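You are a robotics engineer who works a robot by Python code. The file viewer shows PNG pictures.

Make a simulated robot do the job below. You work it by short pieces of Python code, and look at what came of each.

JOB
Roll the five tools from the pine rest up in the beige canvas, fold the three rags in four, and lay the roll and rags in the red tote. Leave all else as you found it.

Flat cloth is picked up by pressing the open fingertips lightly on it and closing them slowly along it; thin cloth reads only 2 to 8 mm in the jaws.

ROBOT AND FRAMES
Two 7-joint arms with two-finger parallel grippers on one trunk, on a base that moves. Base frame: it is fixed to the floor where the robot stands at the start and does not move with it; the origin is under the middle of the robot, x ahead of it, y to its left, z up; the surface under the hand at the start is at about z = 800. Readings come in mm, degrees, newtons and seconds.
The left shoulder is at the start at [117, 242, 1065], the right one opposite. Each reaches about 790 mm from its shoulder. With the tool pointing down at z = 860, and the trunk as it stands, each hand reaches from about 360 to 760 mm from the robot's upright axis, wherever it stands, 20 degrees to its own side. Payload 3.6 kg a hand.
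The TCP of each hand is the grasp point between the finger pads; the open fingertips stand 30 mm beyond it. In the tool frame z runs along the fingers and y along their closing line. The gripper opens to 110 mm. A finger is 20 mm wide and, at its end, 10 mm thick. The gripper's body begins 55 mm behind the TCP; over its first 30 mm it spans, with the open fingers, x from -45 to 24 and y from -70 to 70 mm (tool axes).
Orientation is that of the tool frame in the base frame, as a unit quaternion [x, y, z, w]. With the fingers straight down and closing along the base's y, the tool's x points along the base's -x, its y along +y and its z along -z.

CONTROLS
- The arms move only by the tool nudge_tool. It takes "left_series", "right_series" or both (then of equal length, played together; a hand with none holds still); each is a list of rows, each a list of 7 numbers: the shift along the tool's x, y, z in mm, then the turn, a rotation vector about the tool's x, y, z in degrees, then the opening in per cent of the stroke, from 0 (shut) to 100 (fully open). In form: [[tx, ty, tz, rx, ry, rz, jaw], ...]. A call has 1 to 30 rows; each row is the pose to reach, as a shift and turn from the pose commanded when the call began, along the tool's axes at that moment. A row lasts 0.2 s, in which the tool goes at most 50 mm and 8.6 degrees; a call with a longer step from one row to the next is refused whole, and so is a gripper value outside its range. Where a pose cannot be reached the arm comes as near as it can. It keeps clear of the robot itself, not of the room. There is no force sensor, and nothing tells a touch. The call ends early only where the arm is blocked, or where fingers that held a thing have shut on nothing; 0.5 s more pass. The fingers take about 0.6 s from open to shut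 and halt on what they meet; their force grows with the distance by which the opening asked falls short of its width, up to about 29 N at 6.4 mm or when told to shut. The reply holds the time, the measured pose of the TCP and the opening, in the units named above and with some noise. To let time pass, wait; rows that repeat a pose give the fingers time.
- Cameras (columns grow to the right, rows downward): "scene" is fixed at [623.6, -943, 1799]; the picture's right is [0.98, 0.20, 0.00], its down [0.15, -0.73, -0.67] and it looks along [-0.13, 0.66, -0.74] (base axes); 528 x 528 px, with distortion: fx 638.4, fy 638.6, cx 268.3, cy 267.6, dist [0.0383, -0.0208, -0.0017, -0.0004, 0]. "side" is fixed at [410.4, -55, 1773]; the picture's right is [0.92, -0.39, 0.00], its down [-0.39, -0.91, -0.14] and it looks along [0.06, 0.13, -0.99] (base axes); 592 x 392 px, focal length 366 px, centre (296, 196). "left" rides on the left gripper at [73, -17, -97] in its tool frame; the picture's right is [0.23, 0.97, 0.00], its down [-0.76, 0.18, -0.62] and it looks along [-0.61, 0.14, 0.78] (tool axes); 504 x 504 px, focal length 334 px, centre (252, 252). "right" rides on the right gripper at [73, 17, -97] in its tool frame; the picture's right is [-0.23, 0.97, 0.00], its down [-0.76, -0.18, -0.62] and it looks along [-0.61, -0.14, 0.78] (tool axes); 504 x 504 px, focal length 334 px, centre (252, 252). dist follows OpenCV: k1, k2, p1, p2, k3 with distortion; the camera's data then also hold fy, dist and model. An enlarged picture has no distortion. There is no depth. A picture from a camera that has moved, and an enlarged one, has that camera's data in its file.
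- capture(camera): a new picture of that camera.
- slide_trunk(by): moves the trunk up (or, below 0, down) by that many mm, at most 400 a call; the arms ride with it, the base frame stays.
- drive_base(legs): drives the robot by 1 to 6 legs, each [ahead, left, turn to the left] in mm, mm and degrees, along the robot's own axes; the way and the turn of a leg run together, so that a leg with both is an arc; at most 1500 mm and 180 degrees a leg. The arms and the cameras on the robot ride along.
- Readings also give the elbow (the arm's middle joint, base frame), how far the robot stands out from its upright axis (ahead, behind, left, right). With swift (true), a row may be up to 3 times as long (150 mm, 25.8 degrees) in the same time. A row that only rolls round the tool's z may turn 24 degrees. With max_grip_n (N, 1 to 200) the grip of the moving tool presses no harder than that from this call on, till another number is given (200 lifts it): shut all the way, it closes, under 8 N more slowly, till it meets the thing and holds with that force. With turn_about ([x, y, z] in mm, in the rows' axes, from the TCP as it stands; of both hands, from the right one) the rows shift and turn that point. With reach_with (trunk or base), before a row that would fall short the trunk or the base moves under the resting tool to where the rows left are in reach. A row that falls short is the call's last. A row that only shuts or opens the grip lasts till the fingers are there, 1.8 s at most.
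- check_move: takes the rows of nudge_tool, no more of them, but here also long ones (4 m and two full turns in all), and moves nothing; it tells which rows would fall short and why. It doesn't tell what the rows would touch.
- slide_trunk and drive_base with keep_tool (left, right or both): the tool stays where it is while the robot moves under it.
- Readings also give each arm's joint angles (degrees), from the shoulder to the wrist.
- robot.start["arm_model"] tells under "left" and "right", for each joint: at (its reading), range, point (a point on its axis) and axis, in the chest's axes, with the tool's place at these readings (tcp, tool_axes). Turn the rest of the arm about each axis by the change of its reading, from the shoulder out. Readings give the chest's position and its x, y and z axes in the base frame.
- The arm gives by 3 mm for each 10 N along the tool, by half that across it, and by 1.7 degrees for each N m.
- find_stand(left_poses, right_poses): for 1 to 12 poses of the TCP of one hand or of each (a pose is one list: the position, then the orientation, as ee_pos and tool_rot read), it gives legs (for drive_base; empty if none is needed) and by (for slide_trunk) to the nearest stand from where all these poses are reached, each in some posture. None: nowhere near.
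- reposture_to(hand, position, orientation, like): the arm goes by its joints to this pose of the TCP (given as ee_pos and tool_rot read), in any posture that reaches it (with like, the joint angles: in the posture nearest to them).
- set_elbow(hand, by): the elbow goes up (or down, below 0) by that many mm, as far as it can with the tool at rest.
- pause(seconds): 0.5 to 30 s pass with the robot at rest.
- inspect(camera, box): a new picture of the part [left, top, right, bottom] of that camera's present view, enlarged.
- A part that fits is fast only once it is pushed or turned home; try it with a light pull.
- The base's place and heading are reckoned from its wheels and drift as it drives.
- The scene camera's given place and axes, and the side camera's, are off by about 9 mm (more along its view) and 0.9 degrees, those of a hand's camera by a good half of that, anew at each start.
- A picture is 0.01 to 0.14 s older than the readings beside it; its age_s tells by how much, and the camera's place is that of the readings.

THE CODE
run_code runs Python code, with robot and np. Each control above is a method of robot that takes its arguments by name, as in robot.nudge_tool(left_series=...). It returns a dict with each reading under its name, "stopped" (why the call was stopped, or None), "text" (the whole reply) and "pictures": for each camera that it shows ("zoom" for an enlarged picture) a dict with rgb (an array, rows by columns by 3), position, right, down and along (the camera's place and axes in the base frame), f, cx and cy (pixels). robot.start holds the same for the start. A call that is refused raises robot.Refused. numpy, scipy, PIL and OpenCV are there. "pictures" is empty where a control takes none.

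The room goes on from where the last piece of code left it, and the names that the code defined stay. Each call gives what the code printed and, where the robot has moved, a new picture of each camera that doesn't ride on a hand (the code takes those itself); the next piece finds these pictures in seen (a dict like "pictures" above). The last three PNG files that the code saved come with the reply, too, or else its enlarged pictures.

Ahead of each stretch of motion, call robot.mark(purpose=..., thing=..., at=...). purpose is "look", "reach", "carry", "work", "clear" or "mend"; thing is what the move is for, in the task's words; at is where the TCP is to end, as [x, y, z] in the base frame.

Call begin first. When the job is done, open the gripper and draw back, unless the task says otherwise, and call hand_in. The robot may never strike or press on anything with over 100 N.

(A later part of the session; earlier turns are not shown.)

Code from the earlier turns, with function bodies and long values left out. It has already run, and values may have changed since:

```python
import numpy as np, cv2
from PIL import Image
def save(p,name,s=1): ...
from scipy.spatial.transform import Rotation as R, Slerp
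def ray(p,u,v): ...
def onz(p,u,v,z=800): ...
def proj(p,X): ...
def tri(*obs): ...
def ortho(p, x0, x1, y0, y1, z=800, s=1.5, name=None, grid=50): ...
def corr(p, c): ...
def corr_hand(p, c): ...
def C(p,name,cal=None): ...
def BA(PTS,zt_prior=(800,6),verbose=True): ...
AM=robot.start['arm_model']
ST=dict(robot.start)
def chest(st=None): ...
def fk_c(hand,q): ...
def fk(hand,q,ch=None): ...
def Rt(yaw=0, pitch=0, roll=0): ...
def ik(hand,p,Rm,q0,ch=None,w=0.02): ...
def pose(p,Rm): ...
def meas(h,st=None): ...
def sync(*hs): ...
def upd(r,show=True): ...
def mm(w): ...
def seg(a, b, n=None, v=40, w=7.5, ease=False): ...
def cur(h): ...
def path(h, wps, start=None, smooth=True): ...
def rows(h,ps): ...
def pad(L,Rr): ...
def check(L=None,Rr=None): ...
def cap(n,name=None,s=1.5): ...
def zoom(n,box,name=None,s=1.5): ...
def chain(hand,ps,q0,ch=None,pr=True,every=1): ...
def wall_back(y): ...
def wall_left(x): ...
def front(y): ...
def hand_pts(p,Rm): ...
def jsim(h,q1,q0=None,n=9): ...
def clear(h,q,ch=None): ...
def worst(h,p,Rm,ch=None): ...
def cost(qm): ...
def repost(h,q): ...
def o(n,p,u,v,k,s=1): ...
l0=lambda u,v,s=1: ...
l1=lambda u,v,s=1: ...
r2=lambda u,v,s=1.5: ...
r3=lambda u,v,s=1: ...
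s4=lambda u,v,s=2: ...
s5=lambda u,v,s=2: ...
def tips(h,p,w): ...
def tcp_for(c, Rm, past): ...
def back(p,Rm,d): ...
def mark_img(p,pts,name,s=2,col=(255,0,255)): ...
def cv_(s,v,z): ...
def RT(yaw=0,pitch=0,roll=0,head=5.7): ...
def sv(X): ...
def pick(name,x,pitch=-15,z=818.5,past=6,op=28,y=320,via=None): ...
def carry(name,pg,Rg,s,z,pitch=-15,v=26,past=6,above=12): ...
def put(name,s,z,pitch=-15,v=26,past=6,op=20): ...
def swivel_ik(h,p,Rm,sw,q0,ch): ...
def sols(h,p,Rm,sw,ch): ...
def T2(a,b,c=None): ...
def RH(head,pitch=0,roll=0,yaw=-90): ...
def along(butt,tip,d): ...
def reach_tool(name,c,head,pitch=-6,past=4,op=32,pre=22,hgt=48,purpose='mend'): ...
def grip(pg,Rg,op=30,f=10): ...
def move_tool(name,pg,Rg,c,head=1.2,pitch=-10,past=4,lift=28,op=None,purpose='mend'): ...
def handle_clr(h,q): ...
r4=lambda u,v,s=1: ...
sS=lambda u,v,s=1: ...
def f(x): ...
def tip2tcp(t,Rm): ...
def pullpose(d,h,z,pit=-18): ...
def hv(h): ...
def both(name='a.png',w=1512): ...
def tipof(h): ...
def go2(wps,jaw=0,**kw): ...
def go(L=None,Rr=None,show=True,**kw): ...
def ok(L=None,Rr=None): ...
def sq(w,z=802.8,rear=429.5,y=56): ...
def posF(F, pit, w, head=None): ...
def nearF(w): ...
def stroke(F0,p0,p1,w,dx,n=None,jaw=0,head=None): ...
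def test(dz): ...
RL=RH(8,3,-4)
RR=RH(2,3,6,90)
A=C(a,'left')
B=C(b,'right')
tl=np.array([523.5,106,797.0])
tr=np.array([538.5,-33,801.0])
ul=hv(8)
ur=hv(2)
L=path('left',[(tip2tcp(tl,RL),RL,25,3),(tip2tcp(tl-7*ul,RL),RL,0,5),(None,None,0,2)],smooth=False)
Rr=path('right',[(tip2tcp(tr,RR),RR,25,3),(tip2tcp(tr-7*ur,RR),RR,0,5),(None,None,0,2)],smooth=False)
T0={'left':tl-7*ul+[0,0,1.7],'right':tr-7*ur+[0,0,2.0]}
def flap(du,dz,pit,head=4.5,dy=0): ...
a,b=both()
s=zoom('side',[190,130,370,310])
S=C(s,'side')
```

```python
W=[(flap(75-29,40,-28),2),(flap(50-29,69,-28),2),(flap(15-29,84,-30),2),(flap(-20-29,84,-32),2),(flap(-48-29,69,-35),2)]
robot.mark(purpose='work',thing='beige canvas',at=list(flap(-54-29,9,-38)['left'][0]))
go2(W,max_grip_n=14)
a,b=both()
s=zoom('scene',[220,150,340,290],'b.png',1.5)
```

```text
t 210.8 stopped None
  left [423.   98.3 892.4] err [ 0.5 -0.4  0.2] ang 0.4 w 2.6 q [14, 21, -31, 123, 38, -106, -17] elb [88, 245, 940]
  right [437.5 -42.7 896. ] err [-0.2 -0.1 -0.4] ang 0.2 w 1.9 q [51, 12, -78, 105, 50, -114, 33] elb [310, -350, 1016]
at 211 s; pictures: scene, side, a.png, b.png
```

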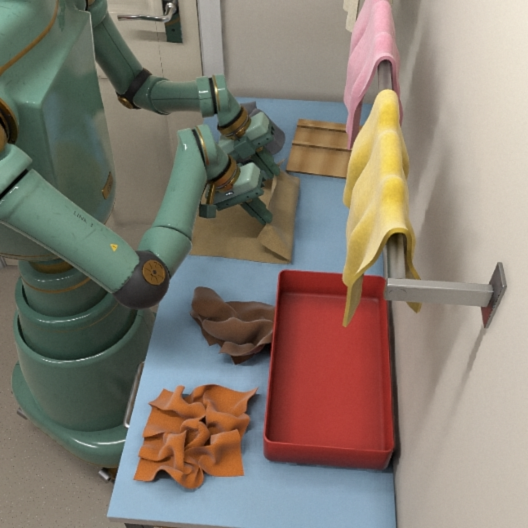

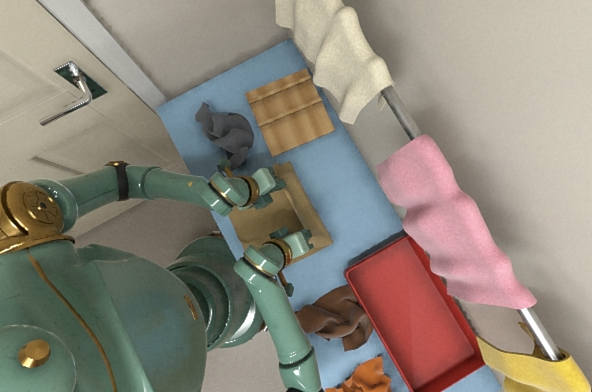

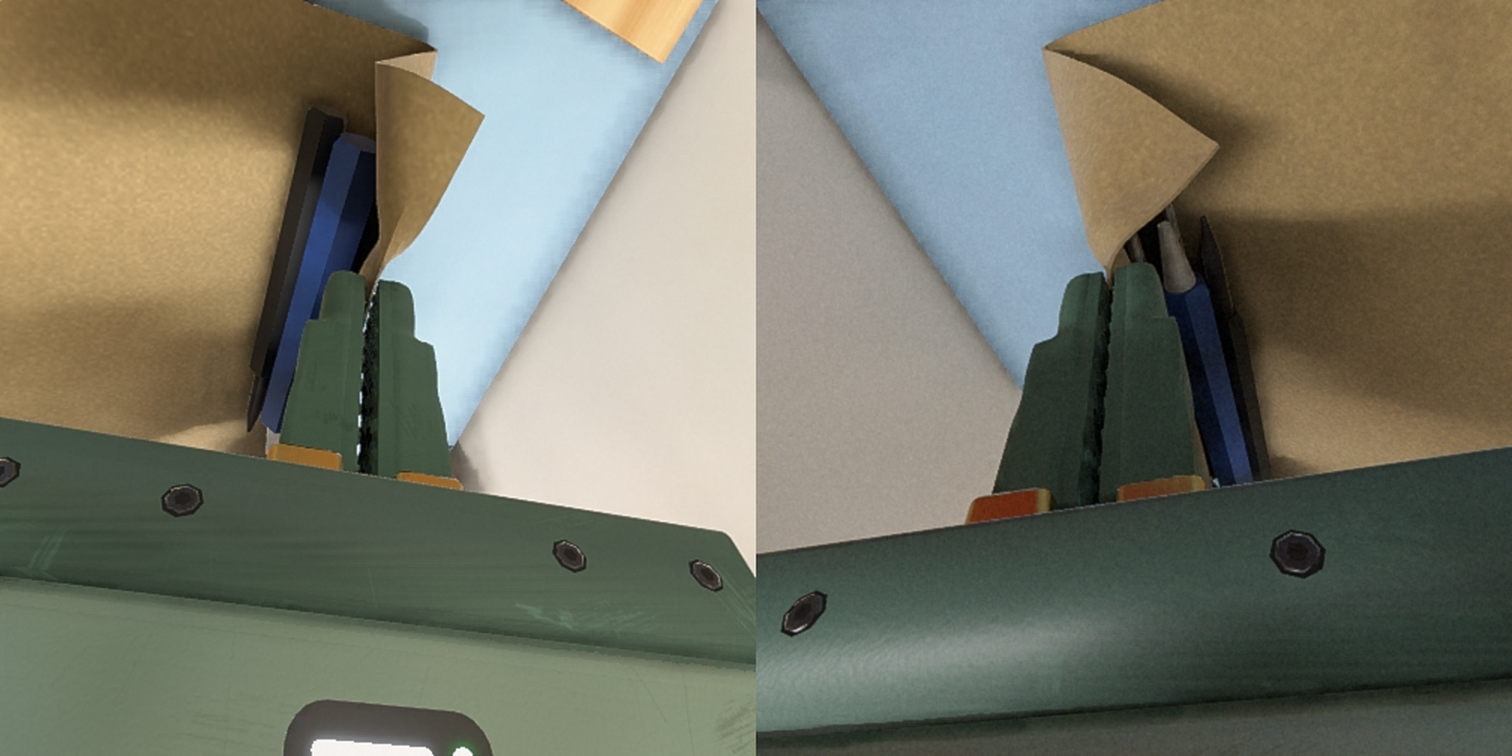

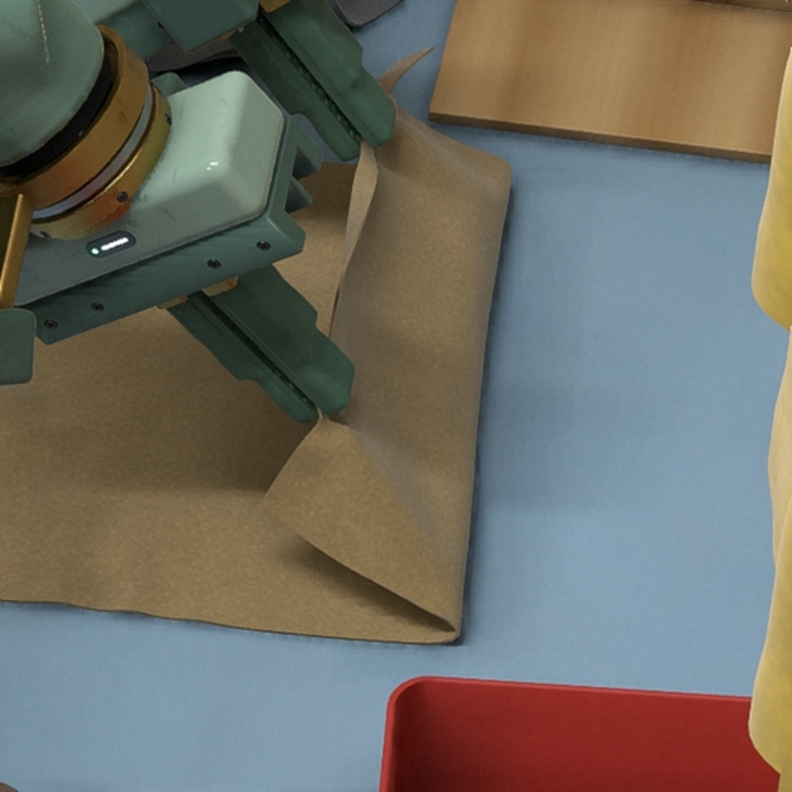

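```python
def tw(w,h,deg):
    p,Rm=w[h]; w=dict(w); w[h]=(p,Rm*R.from_euler('z',deg,degrees=True)); return w
def flap2(du,dz,pl,pr,twl=0,twr=0):
    w={'left':flap(du,dz,pl)['left'],'right':flap(du,dz,pr)['right']}
    return tw(tw(w,'left',twl),'right',twr)
W=[(flap2(-58-29,56,-48,-38,-28),4)]
L=path('left',[(w['left'][0],w['left'][1],0,n) for w,n in W]); Rr=path('right',[(w['right'][0],w['right'][1],0,n) for w,n in W])
ok(L,Rr); chain('left',L,ST['left_joint angles'])
go(L,Rr,max_grip_n=14)
a,b=both()
s=zoom('scene',[220,150,340,290],'b.png',1.5)
```

```text
check: every row is in reach
[419, 98, 888] e0.0 [11, 21, -30, 124, 32, -100, -13] elb [71, 244, 937] wr [301, 97, 1037]
[415, 98, 883] e0.0 [7, 21, -30, 125, 26, -94, -9] elb [54, 240, 934] wr [289, 96, 1025]
[411, 97, 879] e0.0 [4, 20, -29, 125, 19, -88, -4] elb [38, 234, 932] wr [277, 94, 1014]
[408, 97, 875] e0.0 [1, 18, -29, 125, 12, -82, 0] elb [21, 226, 929] wr [266, 90, 1002]
t 212.7 stopped None
  left [408.   96.2 874.8] err [ 0.5 -0.9  0.1] ang 0.3 w 2.6 q [1, 19, -29, 125, 12, -82, 1] elb [21, 227, 930]
  right [427.  -43.  881.8] err [ 0.6  0.3 -0.7] ang 0.2 w 1.9 q [50, 12, -81, 106, 44, -113, 35] elb [302, -352, 1008]
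at 213 s; pictures: scene, side, a.png, b.png
```

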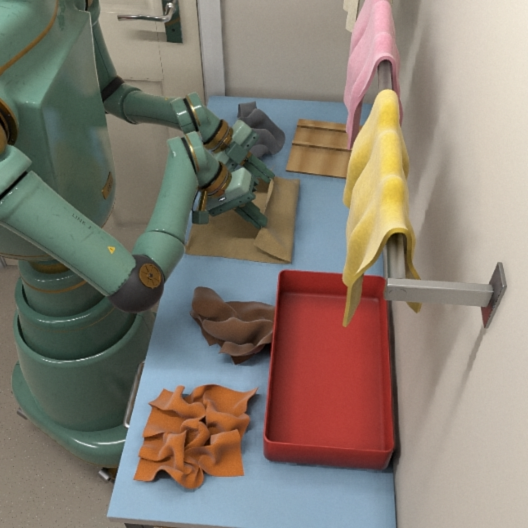

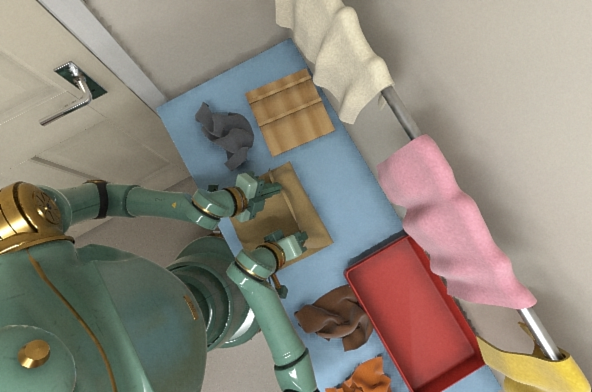

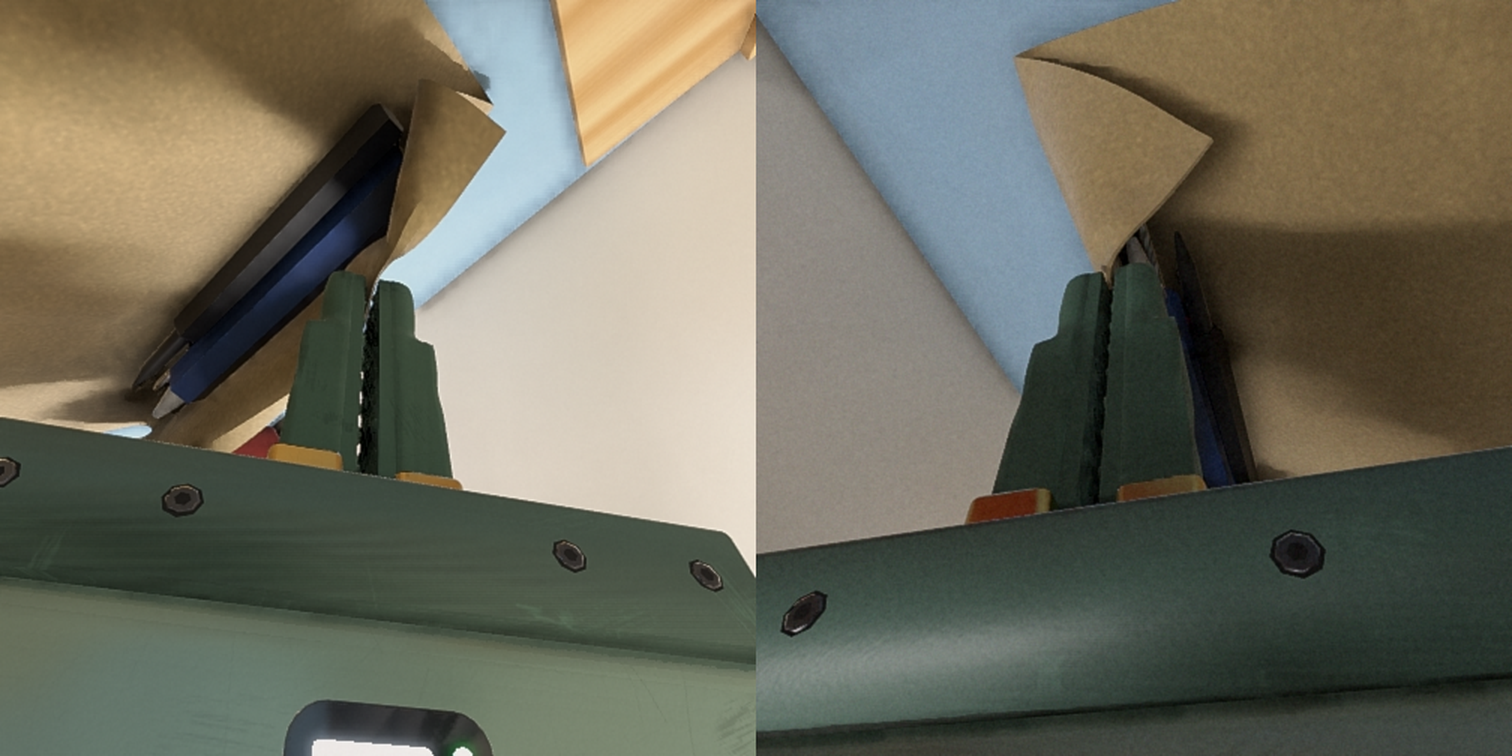

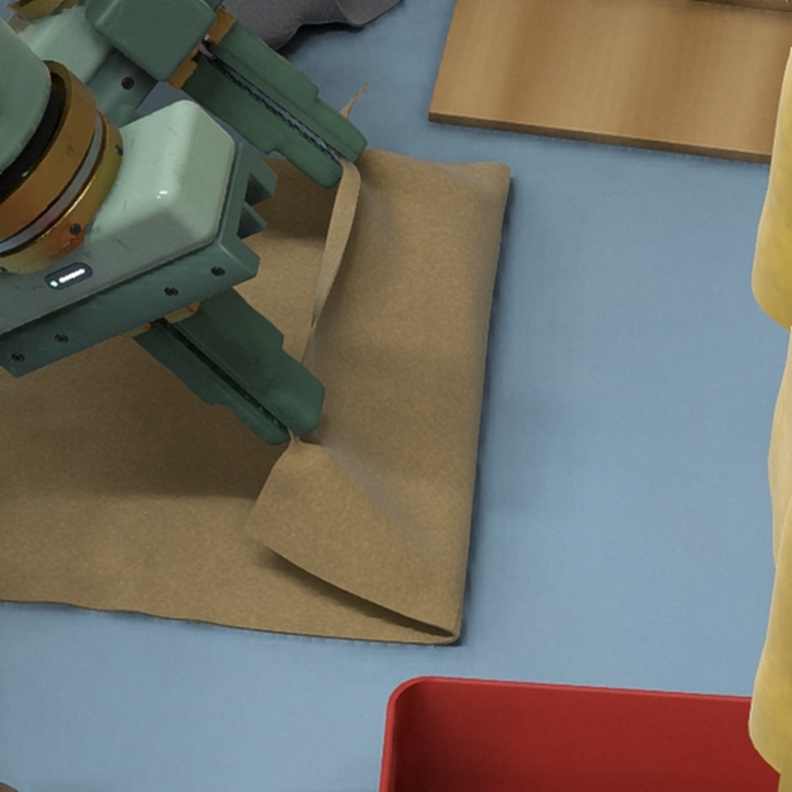

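```python
s=zoom('side',[190,130,370,310]);S=C(s,'side')
i1=ortho(S,350,550,-120,200,z=808,s=3,grid=20)
W=[(flap2(-68-29,40,-48,-38,-28),2),(flap2(-69-29,24,-46,-38,-24),2)]
L=path('left',[(w['left'][0],w['left'][1],0,n) for w,n in W]); Rr=path('right',[(w['right'][0],w['right'][1],0,n) for w,n in W])
ok(L,Rr)
go(L,Rr,max_grip_n=14)
a,b=both()
s=zoom('side',[190,130,370,310]);S=C(s,'side')
i2=ortho(S,350,550,-120,200,z=808,s=3,grid=20)
Image.fromarray(np.vstack([i1,i2])).save('c.png')
s=zoom('scene',[220,150,340,290],'b.png',1.5)
```

```text
check: every row is in reach
t 214.3 stopped None
  left [397.2  95.9 844.2] err [-0.1 -0.4  0.7] ang 0.4 w 2.6 q [0, 21, -31, 122, 10, -78, -1] elb [14, 236, 933]
  right [415.4 -43.8 849.2] err [-0.1  0.4 -1.3] ang 0.2 w 1.9 q [48, 12, -85, 103, 39, -108, 36] elb [295, -354, 1001]
at 214 s; pictures: scene, side, a.png, c.png, b.png
```

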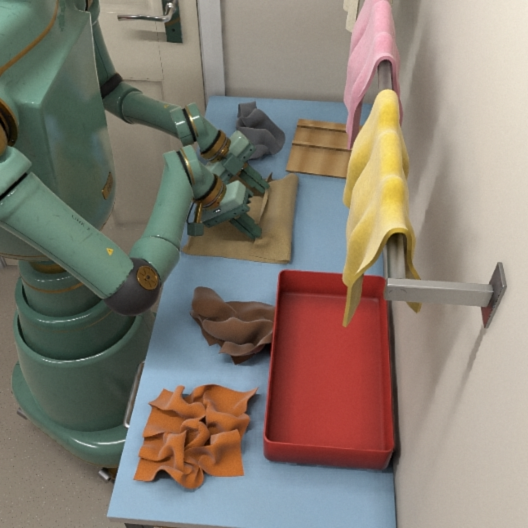

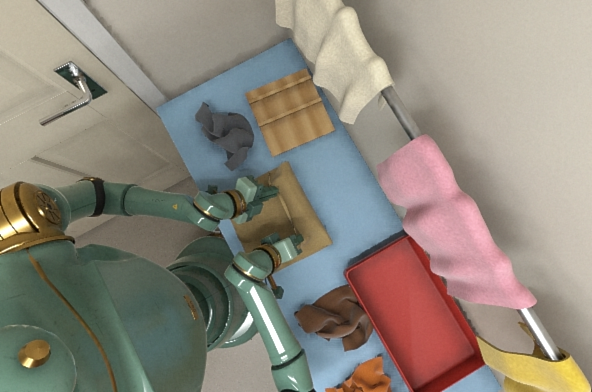

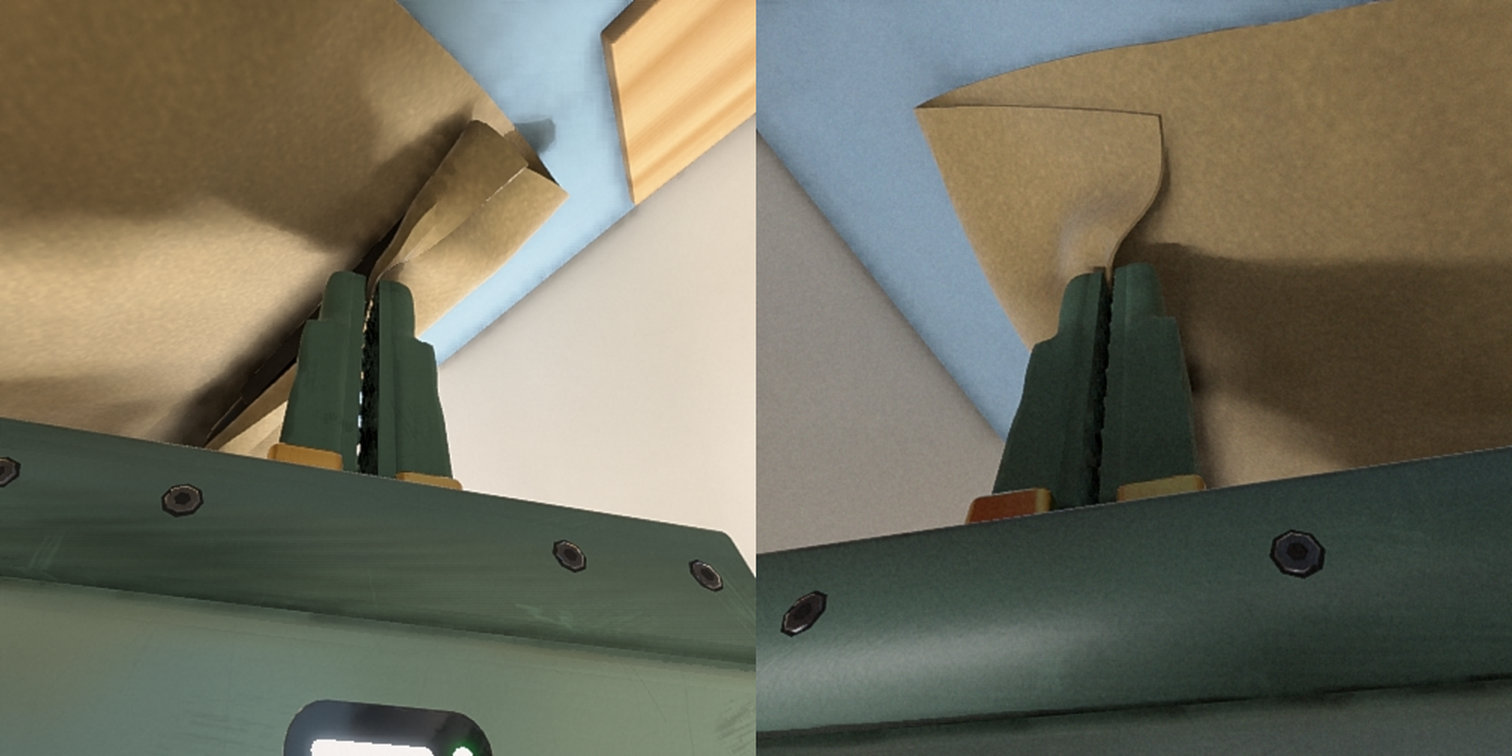

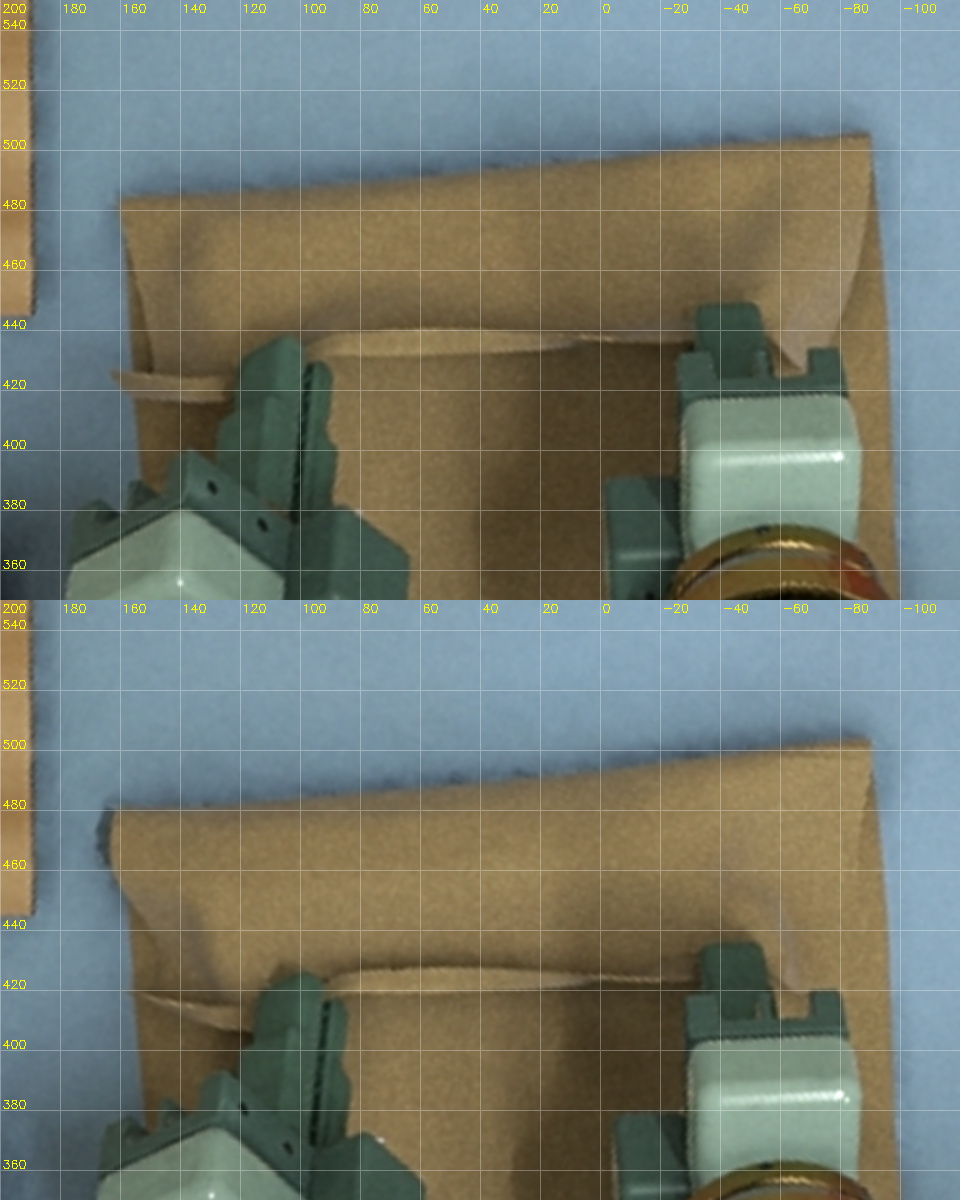

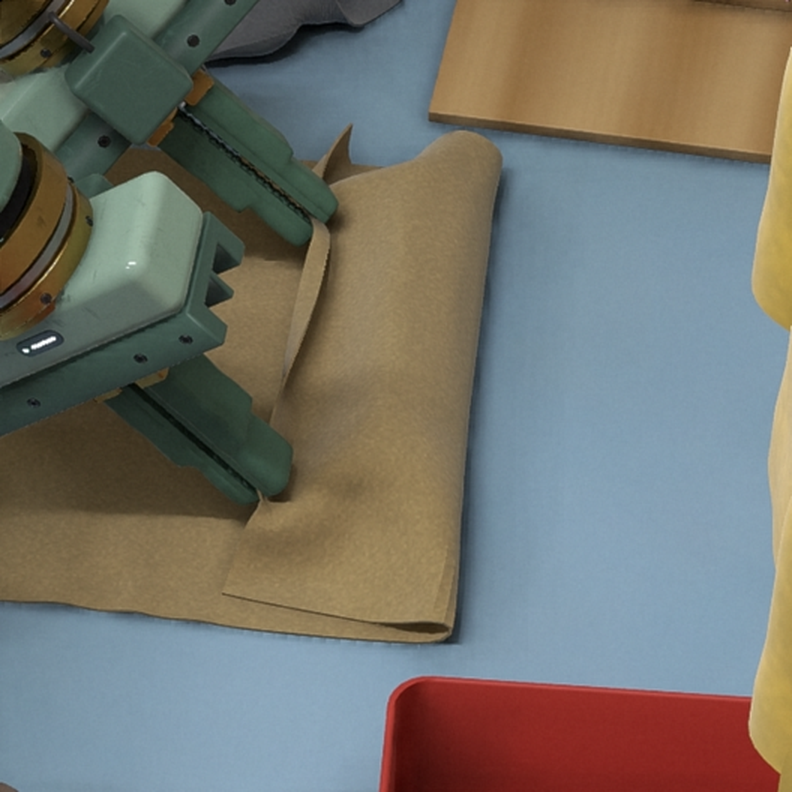

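```python
wl=flap2(-66-29,8,-44,-38,-18); wr=flap2(-71-29,7,-44,-38,-18)
L=path('left',[(wl['left'][0],wl['left'][1],0,2)]); Rr=path('right',[(wr['right'][0],wr['right'][1],0,2)])
go(L,Rr,max_grip_n=14)
robot.mark(purpose='clear',thing='beige canvas',at=[350,92,860])
u=hv(4.5)
L=path('left',[(wl['left'][0]-5*u+[0,0,2],None,14,2),(wl['left'][0]-25*u+[0,0,10],None,20,2),((350,92,860),RH(6,-25,-4),25,3)])
Rr=path('right',[(wr['right'][0]-5*u+[0,0,2],None,14,2),(wr['right'][0]-25*u+[0,0,10],None,20,2),((365,-48,864),RH(3,-22,6,90),25,3)])
ok(L,Rr); chain('left',L,ST['left_joint angles'],every=3)
go(L,Rr,max_grip_n=14)
a,b=both()
s=zoom('side',[190,130,370,310]);S=C(s,'side')
_=ortho(S,200,620,-160,220,z=800,s=2.4,name='c.png')
s=zoom('scene',[220,150,340,290],'b.png',1.5)
```

```text
t 215.2 stopped None
  left [400.9  95.9 830.3] err [-0.1 -0.8  2.1] ang 0.3 w 2.2 q [2, 22, -33, 118, 12, -78, -5] elb [25, 243, 935]
  right [413.8 -44.2 833.7] err [0.3 0.2 0.2] ang 0.3 w 1.9 q [48, 12, -87, 101, 36, -105, 36] elb [292, -354, 998]
check: every row is in reach
[398, 97, 829] e0.0 [2, 22, -33, 119, 11, -78, -5] elb [23, 245, 935] wr [266, 91, 966]
[376, 95, 839] e0.0 [-2, 23, -33, 124, 11, -80, -4] elb [4, 247, 937] wr [244, 89, 975]
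[350, 92, 860] e0.0 [5, 22, -31, 129, 44, -114, -13] elb [42, 247, 936] wr [269, 96, 1032]
Traceback (most recent call last):
  File "code100", line 9, in <module>
    go(L,Rr,max_grip_n=14)
    ~~^^^^^^^^^^^^^^^^^^^^
  File "code71", line 4, in go
    r=_go(L,Rr,show,**kw)
  File "code8", line 63, in go
    r=robot.nudge_tool(**a,**kw)
Refused: row 5 steps farther than a row can; nothing moved
at 215 s; pictures: scene, side
```

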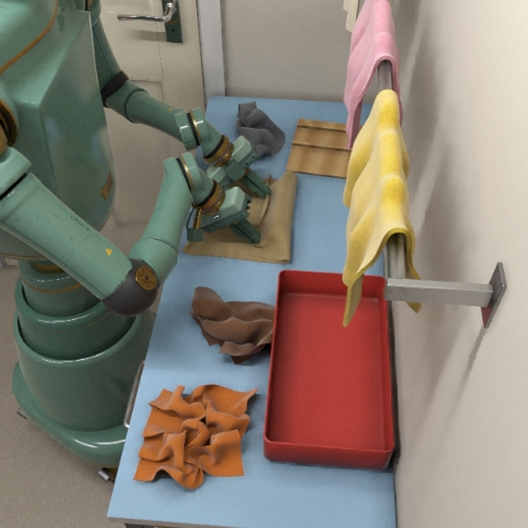

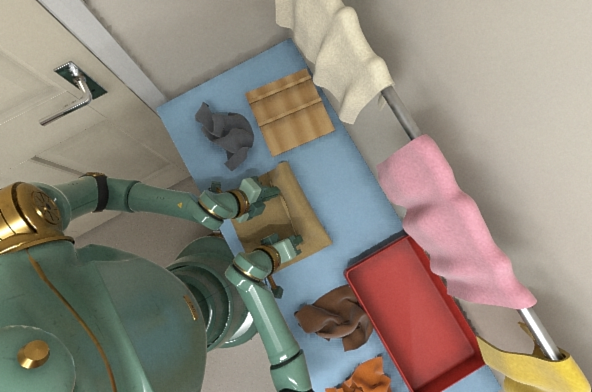

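```python
L=path('left',[(wl['left'][0]-5*u+[0,0,6],None,14,2),(wl['left'][0]-25*u+[0,0,14],None,20,2),((350,92,860),RH(6,-25,-4),25,4)])
Rr=path('right',[(wr['right'][0]-5*u+[0,0,4],None,14,2),(wr['right'][0]-25*u+[0,0,12],None,20,2),((365,-48,864),RH(3,-22,6,90),25,4)])
go(L,Rr,max_grip_n=14)
a,b=both()
s=zoom('side',[190,130,370,310]);S=C(s,'side')
_=ortho(S,200,620,-160,220,z=800,s=2.4,name='c.png')
s=zoom('scene',[220,150,340,290],'b.png',1.5)
```

```text
t 217.4 stopped None
  left [350.5  92.  860.6] err [0.5 0.  0.6] ang 0.4 w 23.4 q [5, 22, -30, 129, 44, -114, -14] elb [40, 245, 935]
  right [365.3 -47.1 863.4] err [ 0.3  0.9 -0.6] ang 0.2 w 25.3 q [45, 12, -78, 110, 60, -120, 37] elb [284, -355, 992]
at 217 s; pictures: scene, side, a.png, c.png, b.png
```

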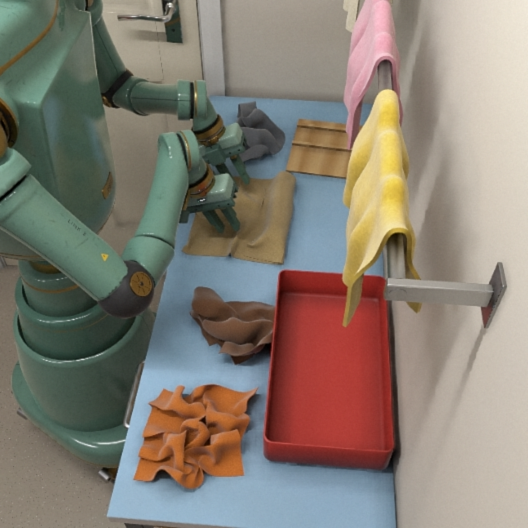

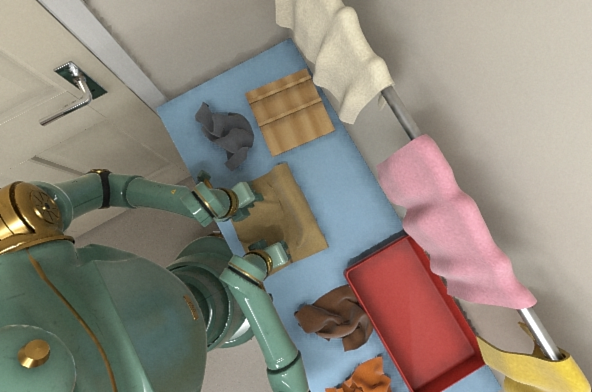

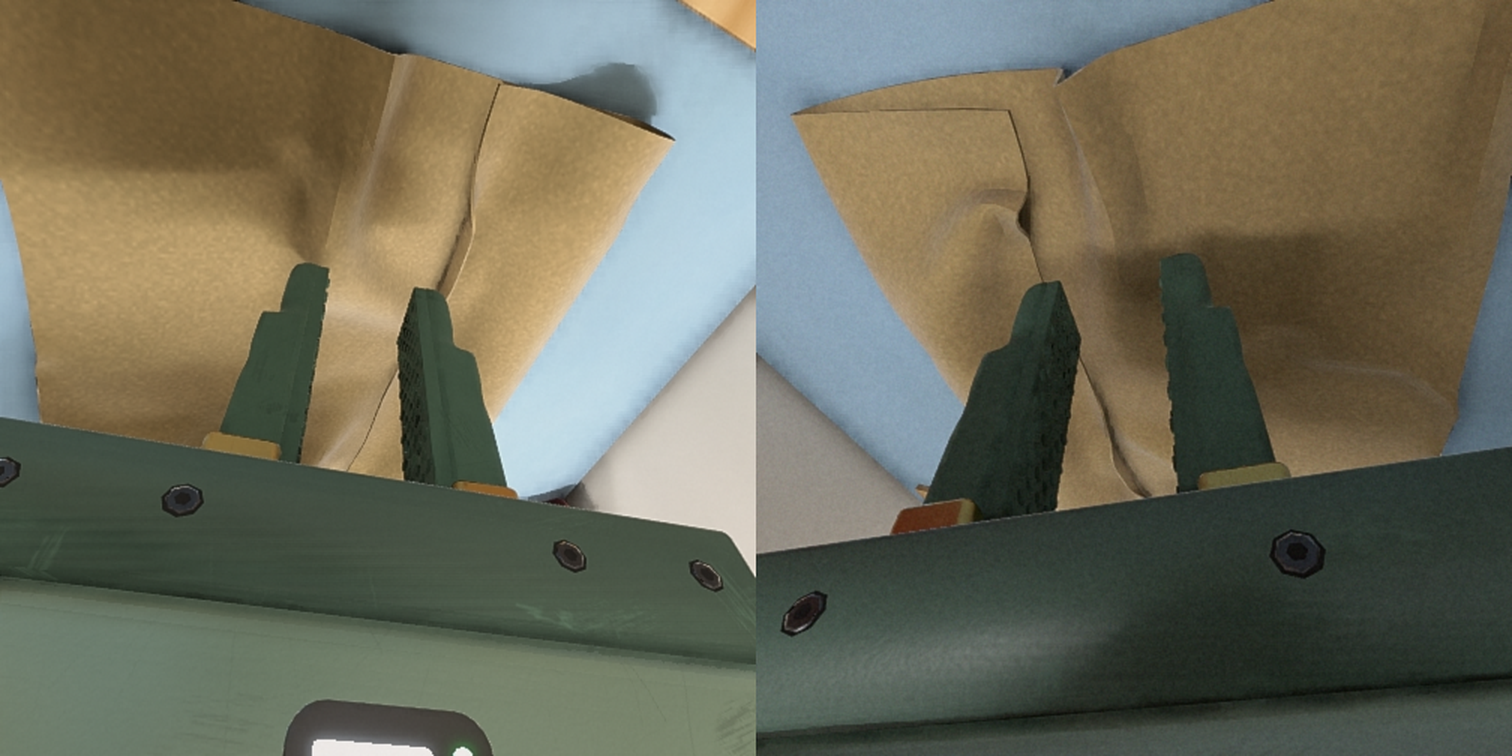

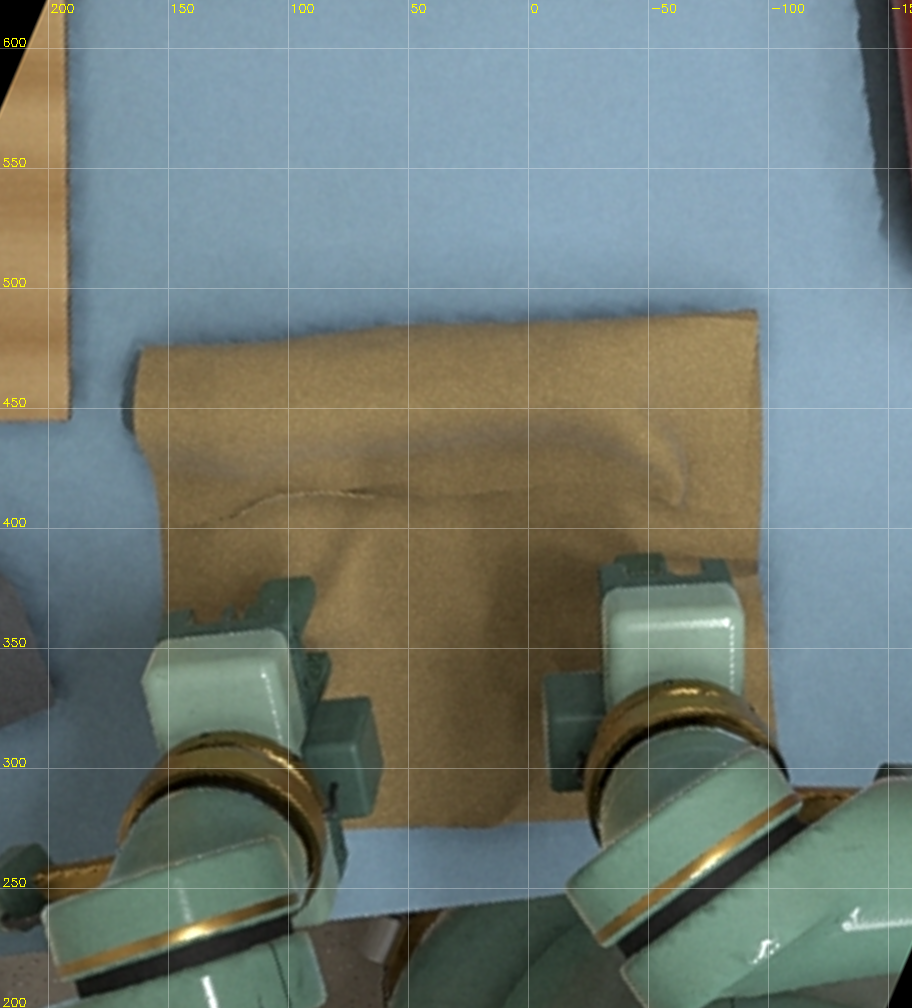

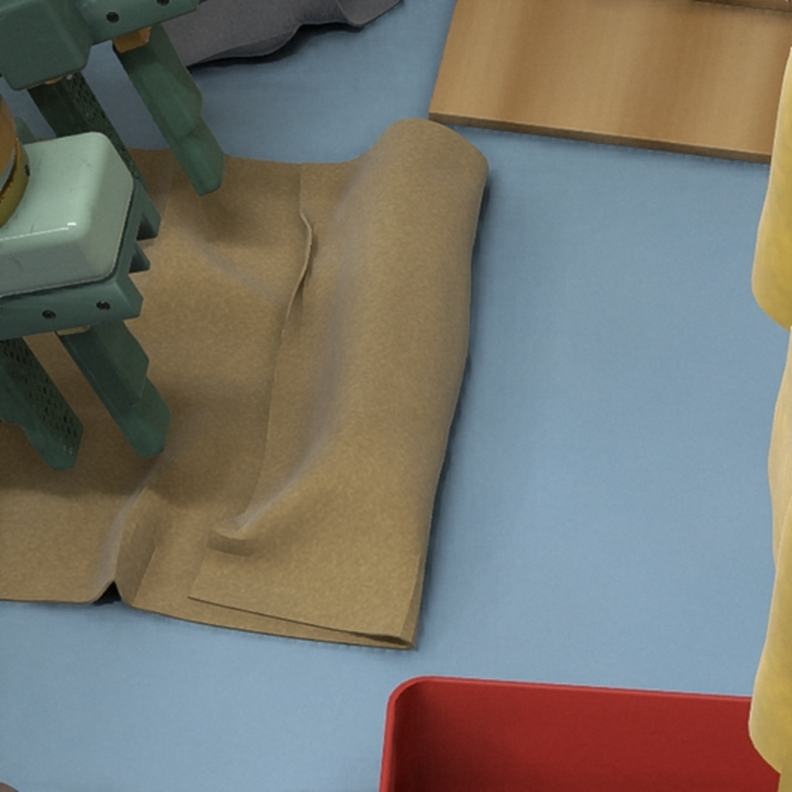

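```python
c_,Rc_=chest(); print(c_,Rc_)
def test(dz):
    ch=(c_+[0,0,dz],Rc_)
    print('--- trunk',dz)
    tl=np.array([272,92,798]);tr=np.array([286,-48,802])
    for h,t,yaw,rl,hh in(('left',tl,-90,-4,6),('right',tr,90,6,2)):
        ps=[]
        for du,dz_,pit in[(40,30,-15),(0,0,-4),(30,80,-8),(100,135,-5),(160,150,0),(230,120,0),(275,60,-5),(275,8,-8)]:
            Rm=RH(hh,pit,rl,yaw); ps.append((tip2tcp(t+du*hv(4)+[0,0,dz_],Rm),Rm))
        chain(h,ps,ST[h+'_joint angles'],ch)
test(0);test(40);test(80)
print(AM['left']['range'],AM['right']['range'])
A=C(a,'left');B=C(b,'right')
i1=ortho(A,240,420,-110,190,z=800,s=3.2,grid=10)
i2=ortho(B,240,420,-110,190,z=803,s=3.2,grid=10)
Image.fromarray(np.vstack([i1,i2])).save('a.png')
```

```text
[  38.8 -100.6 1232.8] [[ 1.  -0.1  0.1]
 [ 0.1  1.   0. ]
 [-0.1 -0.   1. ]]
--- trunk 0
[304, 96, 857] e0.0 [1, 21, -27, 133, 58, -129, -7] elb [21, 239, 933] wr [254, 104, 1040]
[270, 94, 828] e0.0 [-1, 20, -26, 129, 68, -136, -3] elb [10, 235, 933] wr [255, 106, 1017]
[298, 96, 908] e0.0 [19, 32, -37, 137, 94, -148, 27] elb [98, 302, 969] wr [270, 106, 1095]
[369, 101, 963] e0.0 [42, 34, -43, 125, 115, -149, 33] elb [192, 319, 1027] wr [351, 112, 1152]
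[431, 105, 978] e0.0 [52, 29, -43, 107, 122, -151, 28] elb [236, 298, 1050] wr [430, 118, 1167]
[501, 110, 948] e0.0 [52, 18, -36, 87, 104, -147, 7] elb [257, 246, 1038] wr [500, 123, 1137]
[544, 113, 888] e0.0 [52, 15, -39, 73, 79, -120, -18] elb [260, 230, 1033] wr [526, 124, 1077]
[542, 113, 836] e0.0 [48, 15, -41, 70, 69, -105, -26] elb [245, 229, 1017] wr [514, 123, 1023]
[318, -49, 861] e0.0 [42, 11, -78, 114, 68, -126, 44] elb [272, -352, 981] wr [270, -69, 1043]
[284, -51, 832] e0.0 [39, 12, -77, 111, 73, -122, 40] elb [258, -356, 972] wr [271, -71, 1020]
[312, -49, 912] e0.0 [52, 11, -78, 117, 90, -132, 55] elb [314, -347, 1020] wr [286, -70, 1099]
[383, -44, 967] e0.0 [62, 10, -69, 107, 104, -133, 47] elb [349, -339, 1064] wr [367, -65, 1155]
[446, -40, 982] e0.0 [65, 7, -62, 91, 108, -133, 34] elb [358, -321, 1082] wr [446, -60, 1171]
[516, -35, 952] e0.0 [66, 1, -58, 70, 96, -123, 12] elb [358, -292, 1088] wr [516, -55, 1141]
[558, -32, 892] e0.0 [66, -3, -62, 54, 80, -102, -6] elb [352, -271, 1086] wr [542, -52, 1080]
[556, -32, 840] e0.0 [62, -3, -65, 50, 72, -91, -12] elb [341, -267, 1068] wr [530, -53, 1027]
--- trunk 40
[304, 96, 857] e0.0 [0, 24, -30, 127, 49, -115, -13] elb [13, 252, 978] wr [254, 104, 1040]
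[270, 94, 828] e0.0 [-2, 23, -29, 123, 58, -121, -11] elb [6, 247, 977] wr [255, 106, 1017]
[298, 96, 908] e0.0 [7, 24, -29, 132, 77, -142, 8] elb [52, 258, 980] wr [270, 106, 1095]
[369, 101, 963] e0.0 [33, 30, -38, 122, 104, -148, 24] elb [163, 297, 1032] wr [351, 112, 1152]
[431, 105, 978] e0.0 [44, 26, -39, 105, 111, -150, 20] elb [216, 280, 1057] wr [430, 118, 1167]
[501, 110, 948] e0.0 [48, 17, -36, 84, 93, -138, -3] elb [245, 238, 1061] wr [500, 123, 1137]
[544, 113, 888] e0.0 [50, 14, -39, 68, 72, -111, -25] elb [254, 223, 1063] wr [526, 124, 1077]
[542, 113, 836] e0.0 [47, 14, -42, 63, 64, -96, -32] elb [242, 218, 1050] wr [514, 123, 1023]
[318, -49, 861] e0.0 [40, 12, -80, 108, 59, -116, 37] elb [262, -357, 1014] wr [270, -69, 1043]
[284, -51, 832] e0.0 [37, 12, -80, 105, 65, -111, 33] elb [250, -360, 1007] wr [271, -71, 1020]
[312, -49, 912] e0.0 [47, 12, -78, 113, 80, -125, 46] elb [292, -353, 1038] wr [286, -70, 1099]
[383, -44, 967] e0.0 [57, 10, -70, 105, 95, -127, 40] elb [332, -342, 1081] wr [367, -65, 1155]
[446, -40, 982] e0.0 [61, 7, -63, 89, 100, -127, 27] elb [347, -323, 1102] wr [446, -60, 1171]
[516, -35, 952] e0.0 [64, 1, -61, 66, 90, -115, 6] elb [351, -291, 1115] wr [516, -55, 1141]
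[558, -32, 892] e0.0 [64, -4, -64, 47, 77, -94, -13] elb [345, -261, 1118] wr [542, -52, 1080]
[556, -32, 840] e0.0 [61, -7, -68, 39, 70, -81, -19] elb [333, -249, 1104] wr [530, -53, 1027]
--- trunk 80
[304, 96, 857] e0.0 [-1, 25, -32, 120, 42, -103, -18] elb [10, 258, 1021] wr [254, 104, 1040]
[270, 94, 828] e0.0 [-2, 24, -32, 116, 51, -109, -17] elb [6, 253, 1019] wr [255, 106, 1017]
[298, 96, 908] e0.0 [3, 23, -29, 127, 64, -129, -5] elb [31, 249, 1017] wr [270, 106, 1095]
[369, 101, 963] e0.0 [25, 25, -33, 119, 90, -143, 12] elb [134, 271, 1044] wr [351, 112, 1152]
[431, 105, 978] e0.0 [37, 21, -34, 102, 99, -146, 10] elb [196, 257, 1069] wr [430, 118, 1167]
[501, 110, 948] e0.0 [45, 15, -34, 80, 82, -129, -12] elb [235, 227, 1086] wr [500, 123, 1137]
[544, 113, 888] e0.0 [48, 12, -39, 62, 66, -102, -31] elb [250, 211, 1095] wr [526, 124, 1077]
[542, 113, 836] e0.0 [46, 11, -42, 54, 58, -87, -39] elb [243, 203, 1086] wr [514, 123, 1023]
[318, -49, 861] e0.0 [39, 12, -83, 102, 52, -105, 33] elb [256, -358, 1050] wr [270, -69, 1043]
[284, -51, 832] e0.0 [37, 12, -83, 98, 59, -101, 28] elb [246, -359, 1044] wr [271, -71, 1020]
[312, -49, 912] e0.0 [44, 12, -80, 108, 71, -116, 38] elb [278, -357, 1067] wr [286, -70, 1099]
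[383, -44, 967] e0.0 [54, 11, -72, 102, 86, -120, 33] elb [320, -346, 1106] wr [367, -64, 1155]
[446, -40, 982] e0.0 [59, 7, -66, 86, 93, -119, 21] elb [338, -325, 1129] wr [446, -60, 1171]
[516, -35, 952] e0.0 [62, 0, -64, 62, 85, -107, 0] elb [344, -288, 1146] wr [516, -55, 1141]
[558, -32, 892] e0.0 [64, -8, -67, 36, 75, -84, -20] elb [338, -243, 1156] wr [542, -52, 1080]
[556, -32, 840] e0.1 [63, -17, -70, 15, 71, -66, -34] elb [318, -199, 1158] wr [530, -53, 1027]
[[-66.0, 170.0], [-23.0, 147.0], [-147.0, 147.0], [2.0, 144.0], [-164.0, 164.0], [-164.0, 164.0], [-172.0, 172.0]] [[-66.0, 170.0], [-23.0, 147.0], [-147.0, 147.0], [2.0, 144.0], [-164.0, 164.0], [-164.0, 164.0], [-172.0, 172.0]]
at 217 s; pictures: a.png
```

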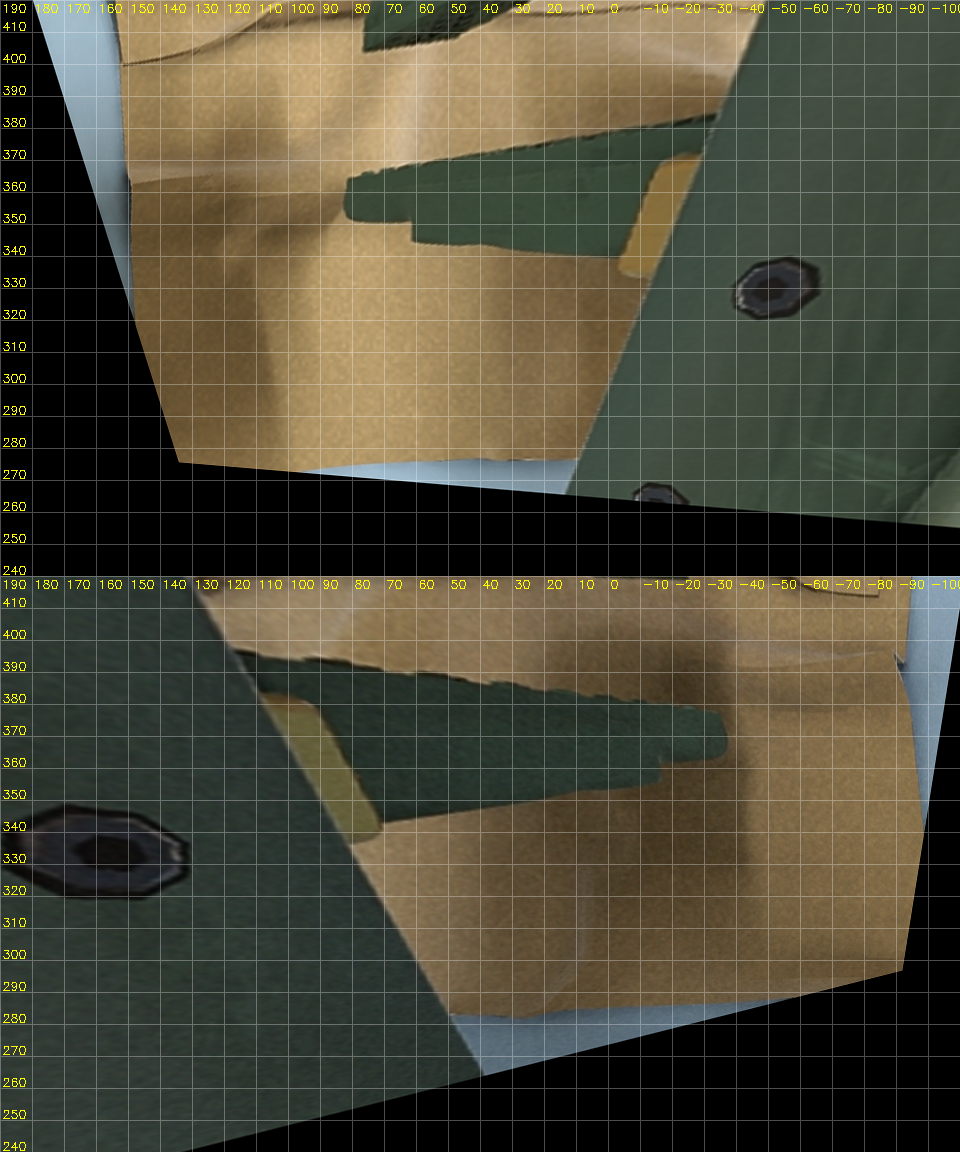

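```python
robot.mark(purpose='reach',thing='beige canvas',at=[272,102,829])
r=robot.slide_trunk(by=50,keep_tool='both'); upd(r,True); sync()
print(ST['chest position'])
RL=RH(7,-3,-4);RR=RH(2.5,-3,6,90)
tl=np.array([273.5,100,798.7]);tr=np.array([289.5,-55,803])
L=path('left',[(tip2tcp(tl+[12,0,26],RL),RL,25,4),(tip2tcp(tl+[0,0,10],RL),RL,25,2)]);Rr=path('right',[(tip2tcp(tr+[12,0,26],RR),RR,25,4),(tip2tcp(tr+[0,0,10],RR),RR,25,2)])
ok(L,Rr); q=chain('left',L,ST['left_joint angles'],every=2); print(handle_clr('left',q[-1]))
go(L,Rr,max_grip_n=14)
a,b=both()
A=C(a,'left');B=C(b,'right')
i1=ortho(A,230,350,-110,190,z=800,s=3.2,grid=10)
i2=ortho(B,230,350,-110,190,z=803,s=3.2,grid=10)
Image.fromarray(np.vstack([i1,i2])).save('b.png')
```

```text
t 218.8 stopped None
  left [350.6  91.4 859.5] err [ 0.6 -0.6 -0.5] ang 0.4 w 23.4 q [4, 24, -34, 119, 37, -99, -18] elb [30, 253, 989]
  right [364.9 -47.4 862.3] err [-0.1  0.6 -1.7] ang 0.2 w 25.3 q [43, 12, -82, 101, 51, -105, 30] elb [271, -358, 1041]
[26.8, -102.0, 1282.9]
check: every row is in reach
[334, 94, 858] e0.0 [3, 24, -32, 120, 44, -106, -17] elb [27, 252, 989] wr [269, 100, 1037]
[300, 99, 856] e0.0 [2, 23, -29, 121, 58, -120, -11] elb [24, 249, 988] wr [271, 109, 1043]
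[278, 102, 847] e0.0 [0, 23, -28, 121, 64, -124, -8] elb [16, 252, 989] wr [266, 114, 1036]
[272, 102, 839] e0.0 [-1, 24, -29, 120, 62, -122, -10] elb [10, 253, 990] wr [260, 114, 1028]
90.3054537848241
t 220.4 stopped None
  left [271.3 101.9 839.5] err [-0.4  0.   0.9] ang 0.1 w 23.4 q [-1, 23, -28, 121, 62, -123, -10] elb [7, 249, 988]
  right [288.6 -58.6 843.8] err [ 0.5 -0.4  1. ] ang 0.2 w 25.3 q [38, 14, -80, 104, 68, -109, 31] elb [252, -367, 1028]
at 220 s; pictures: scene, side, a.png, b.png
```

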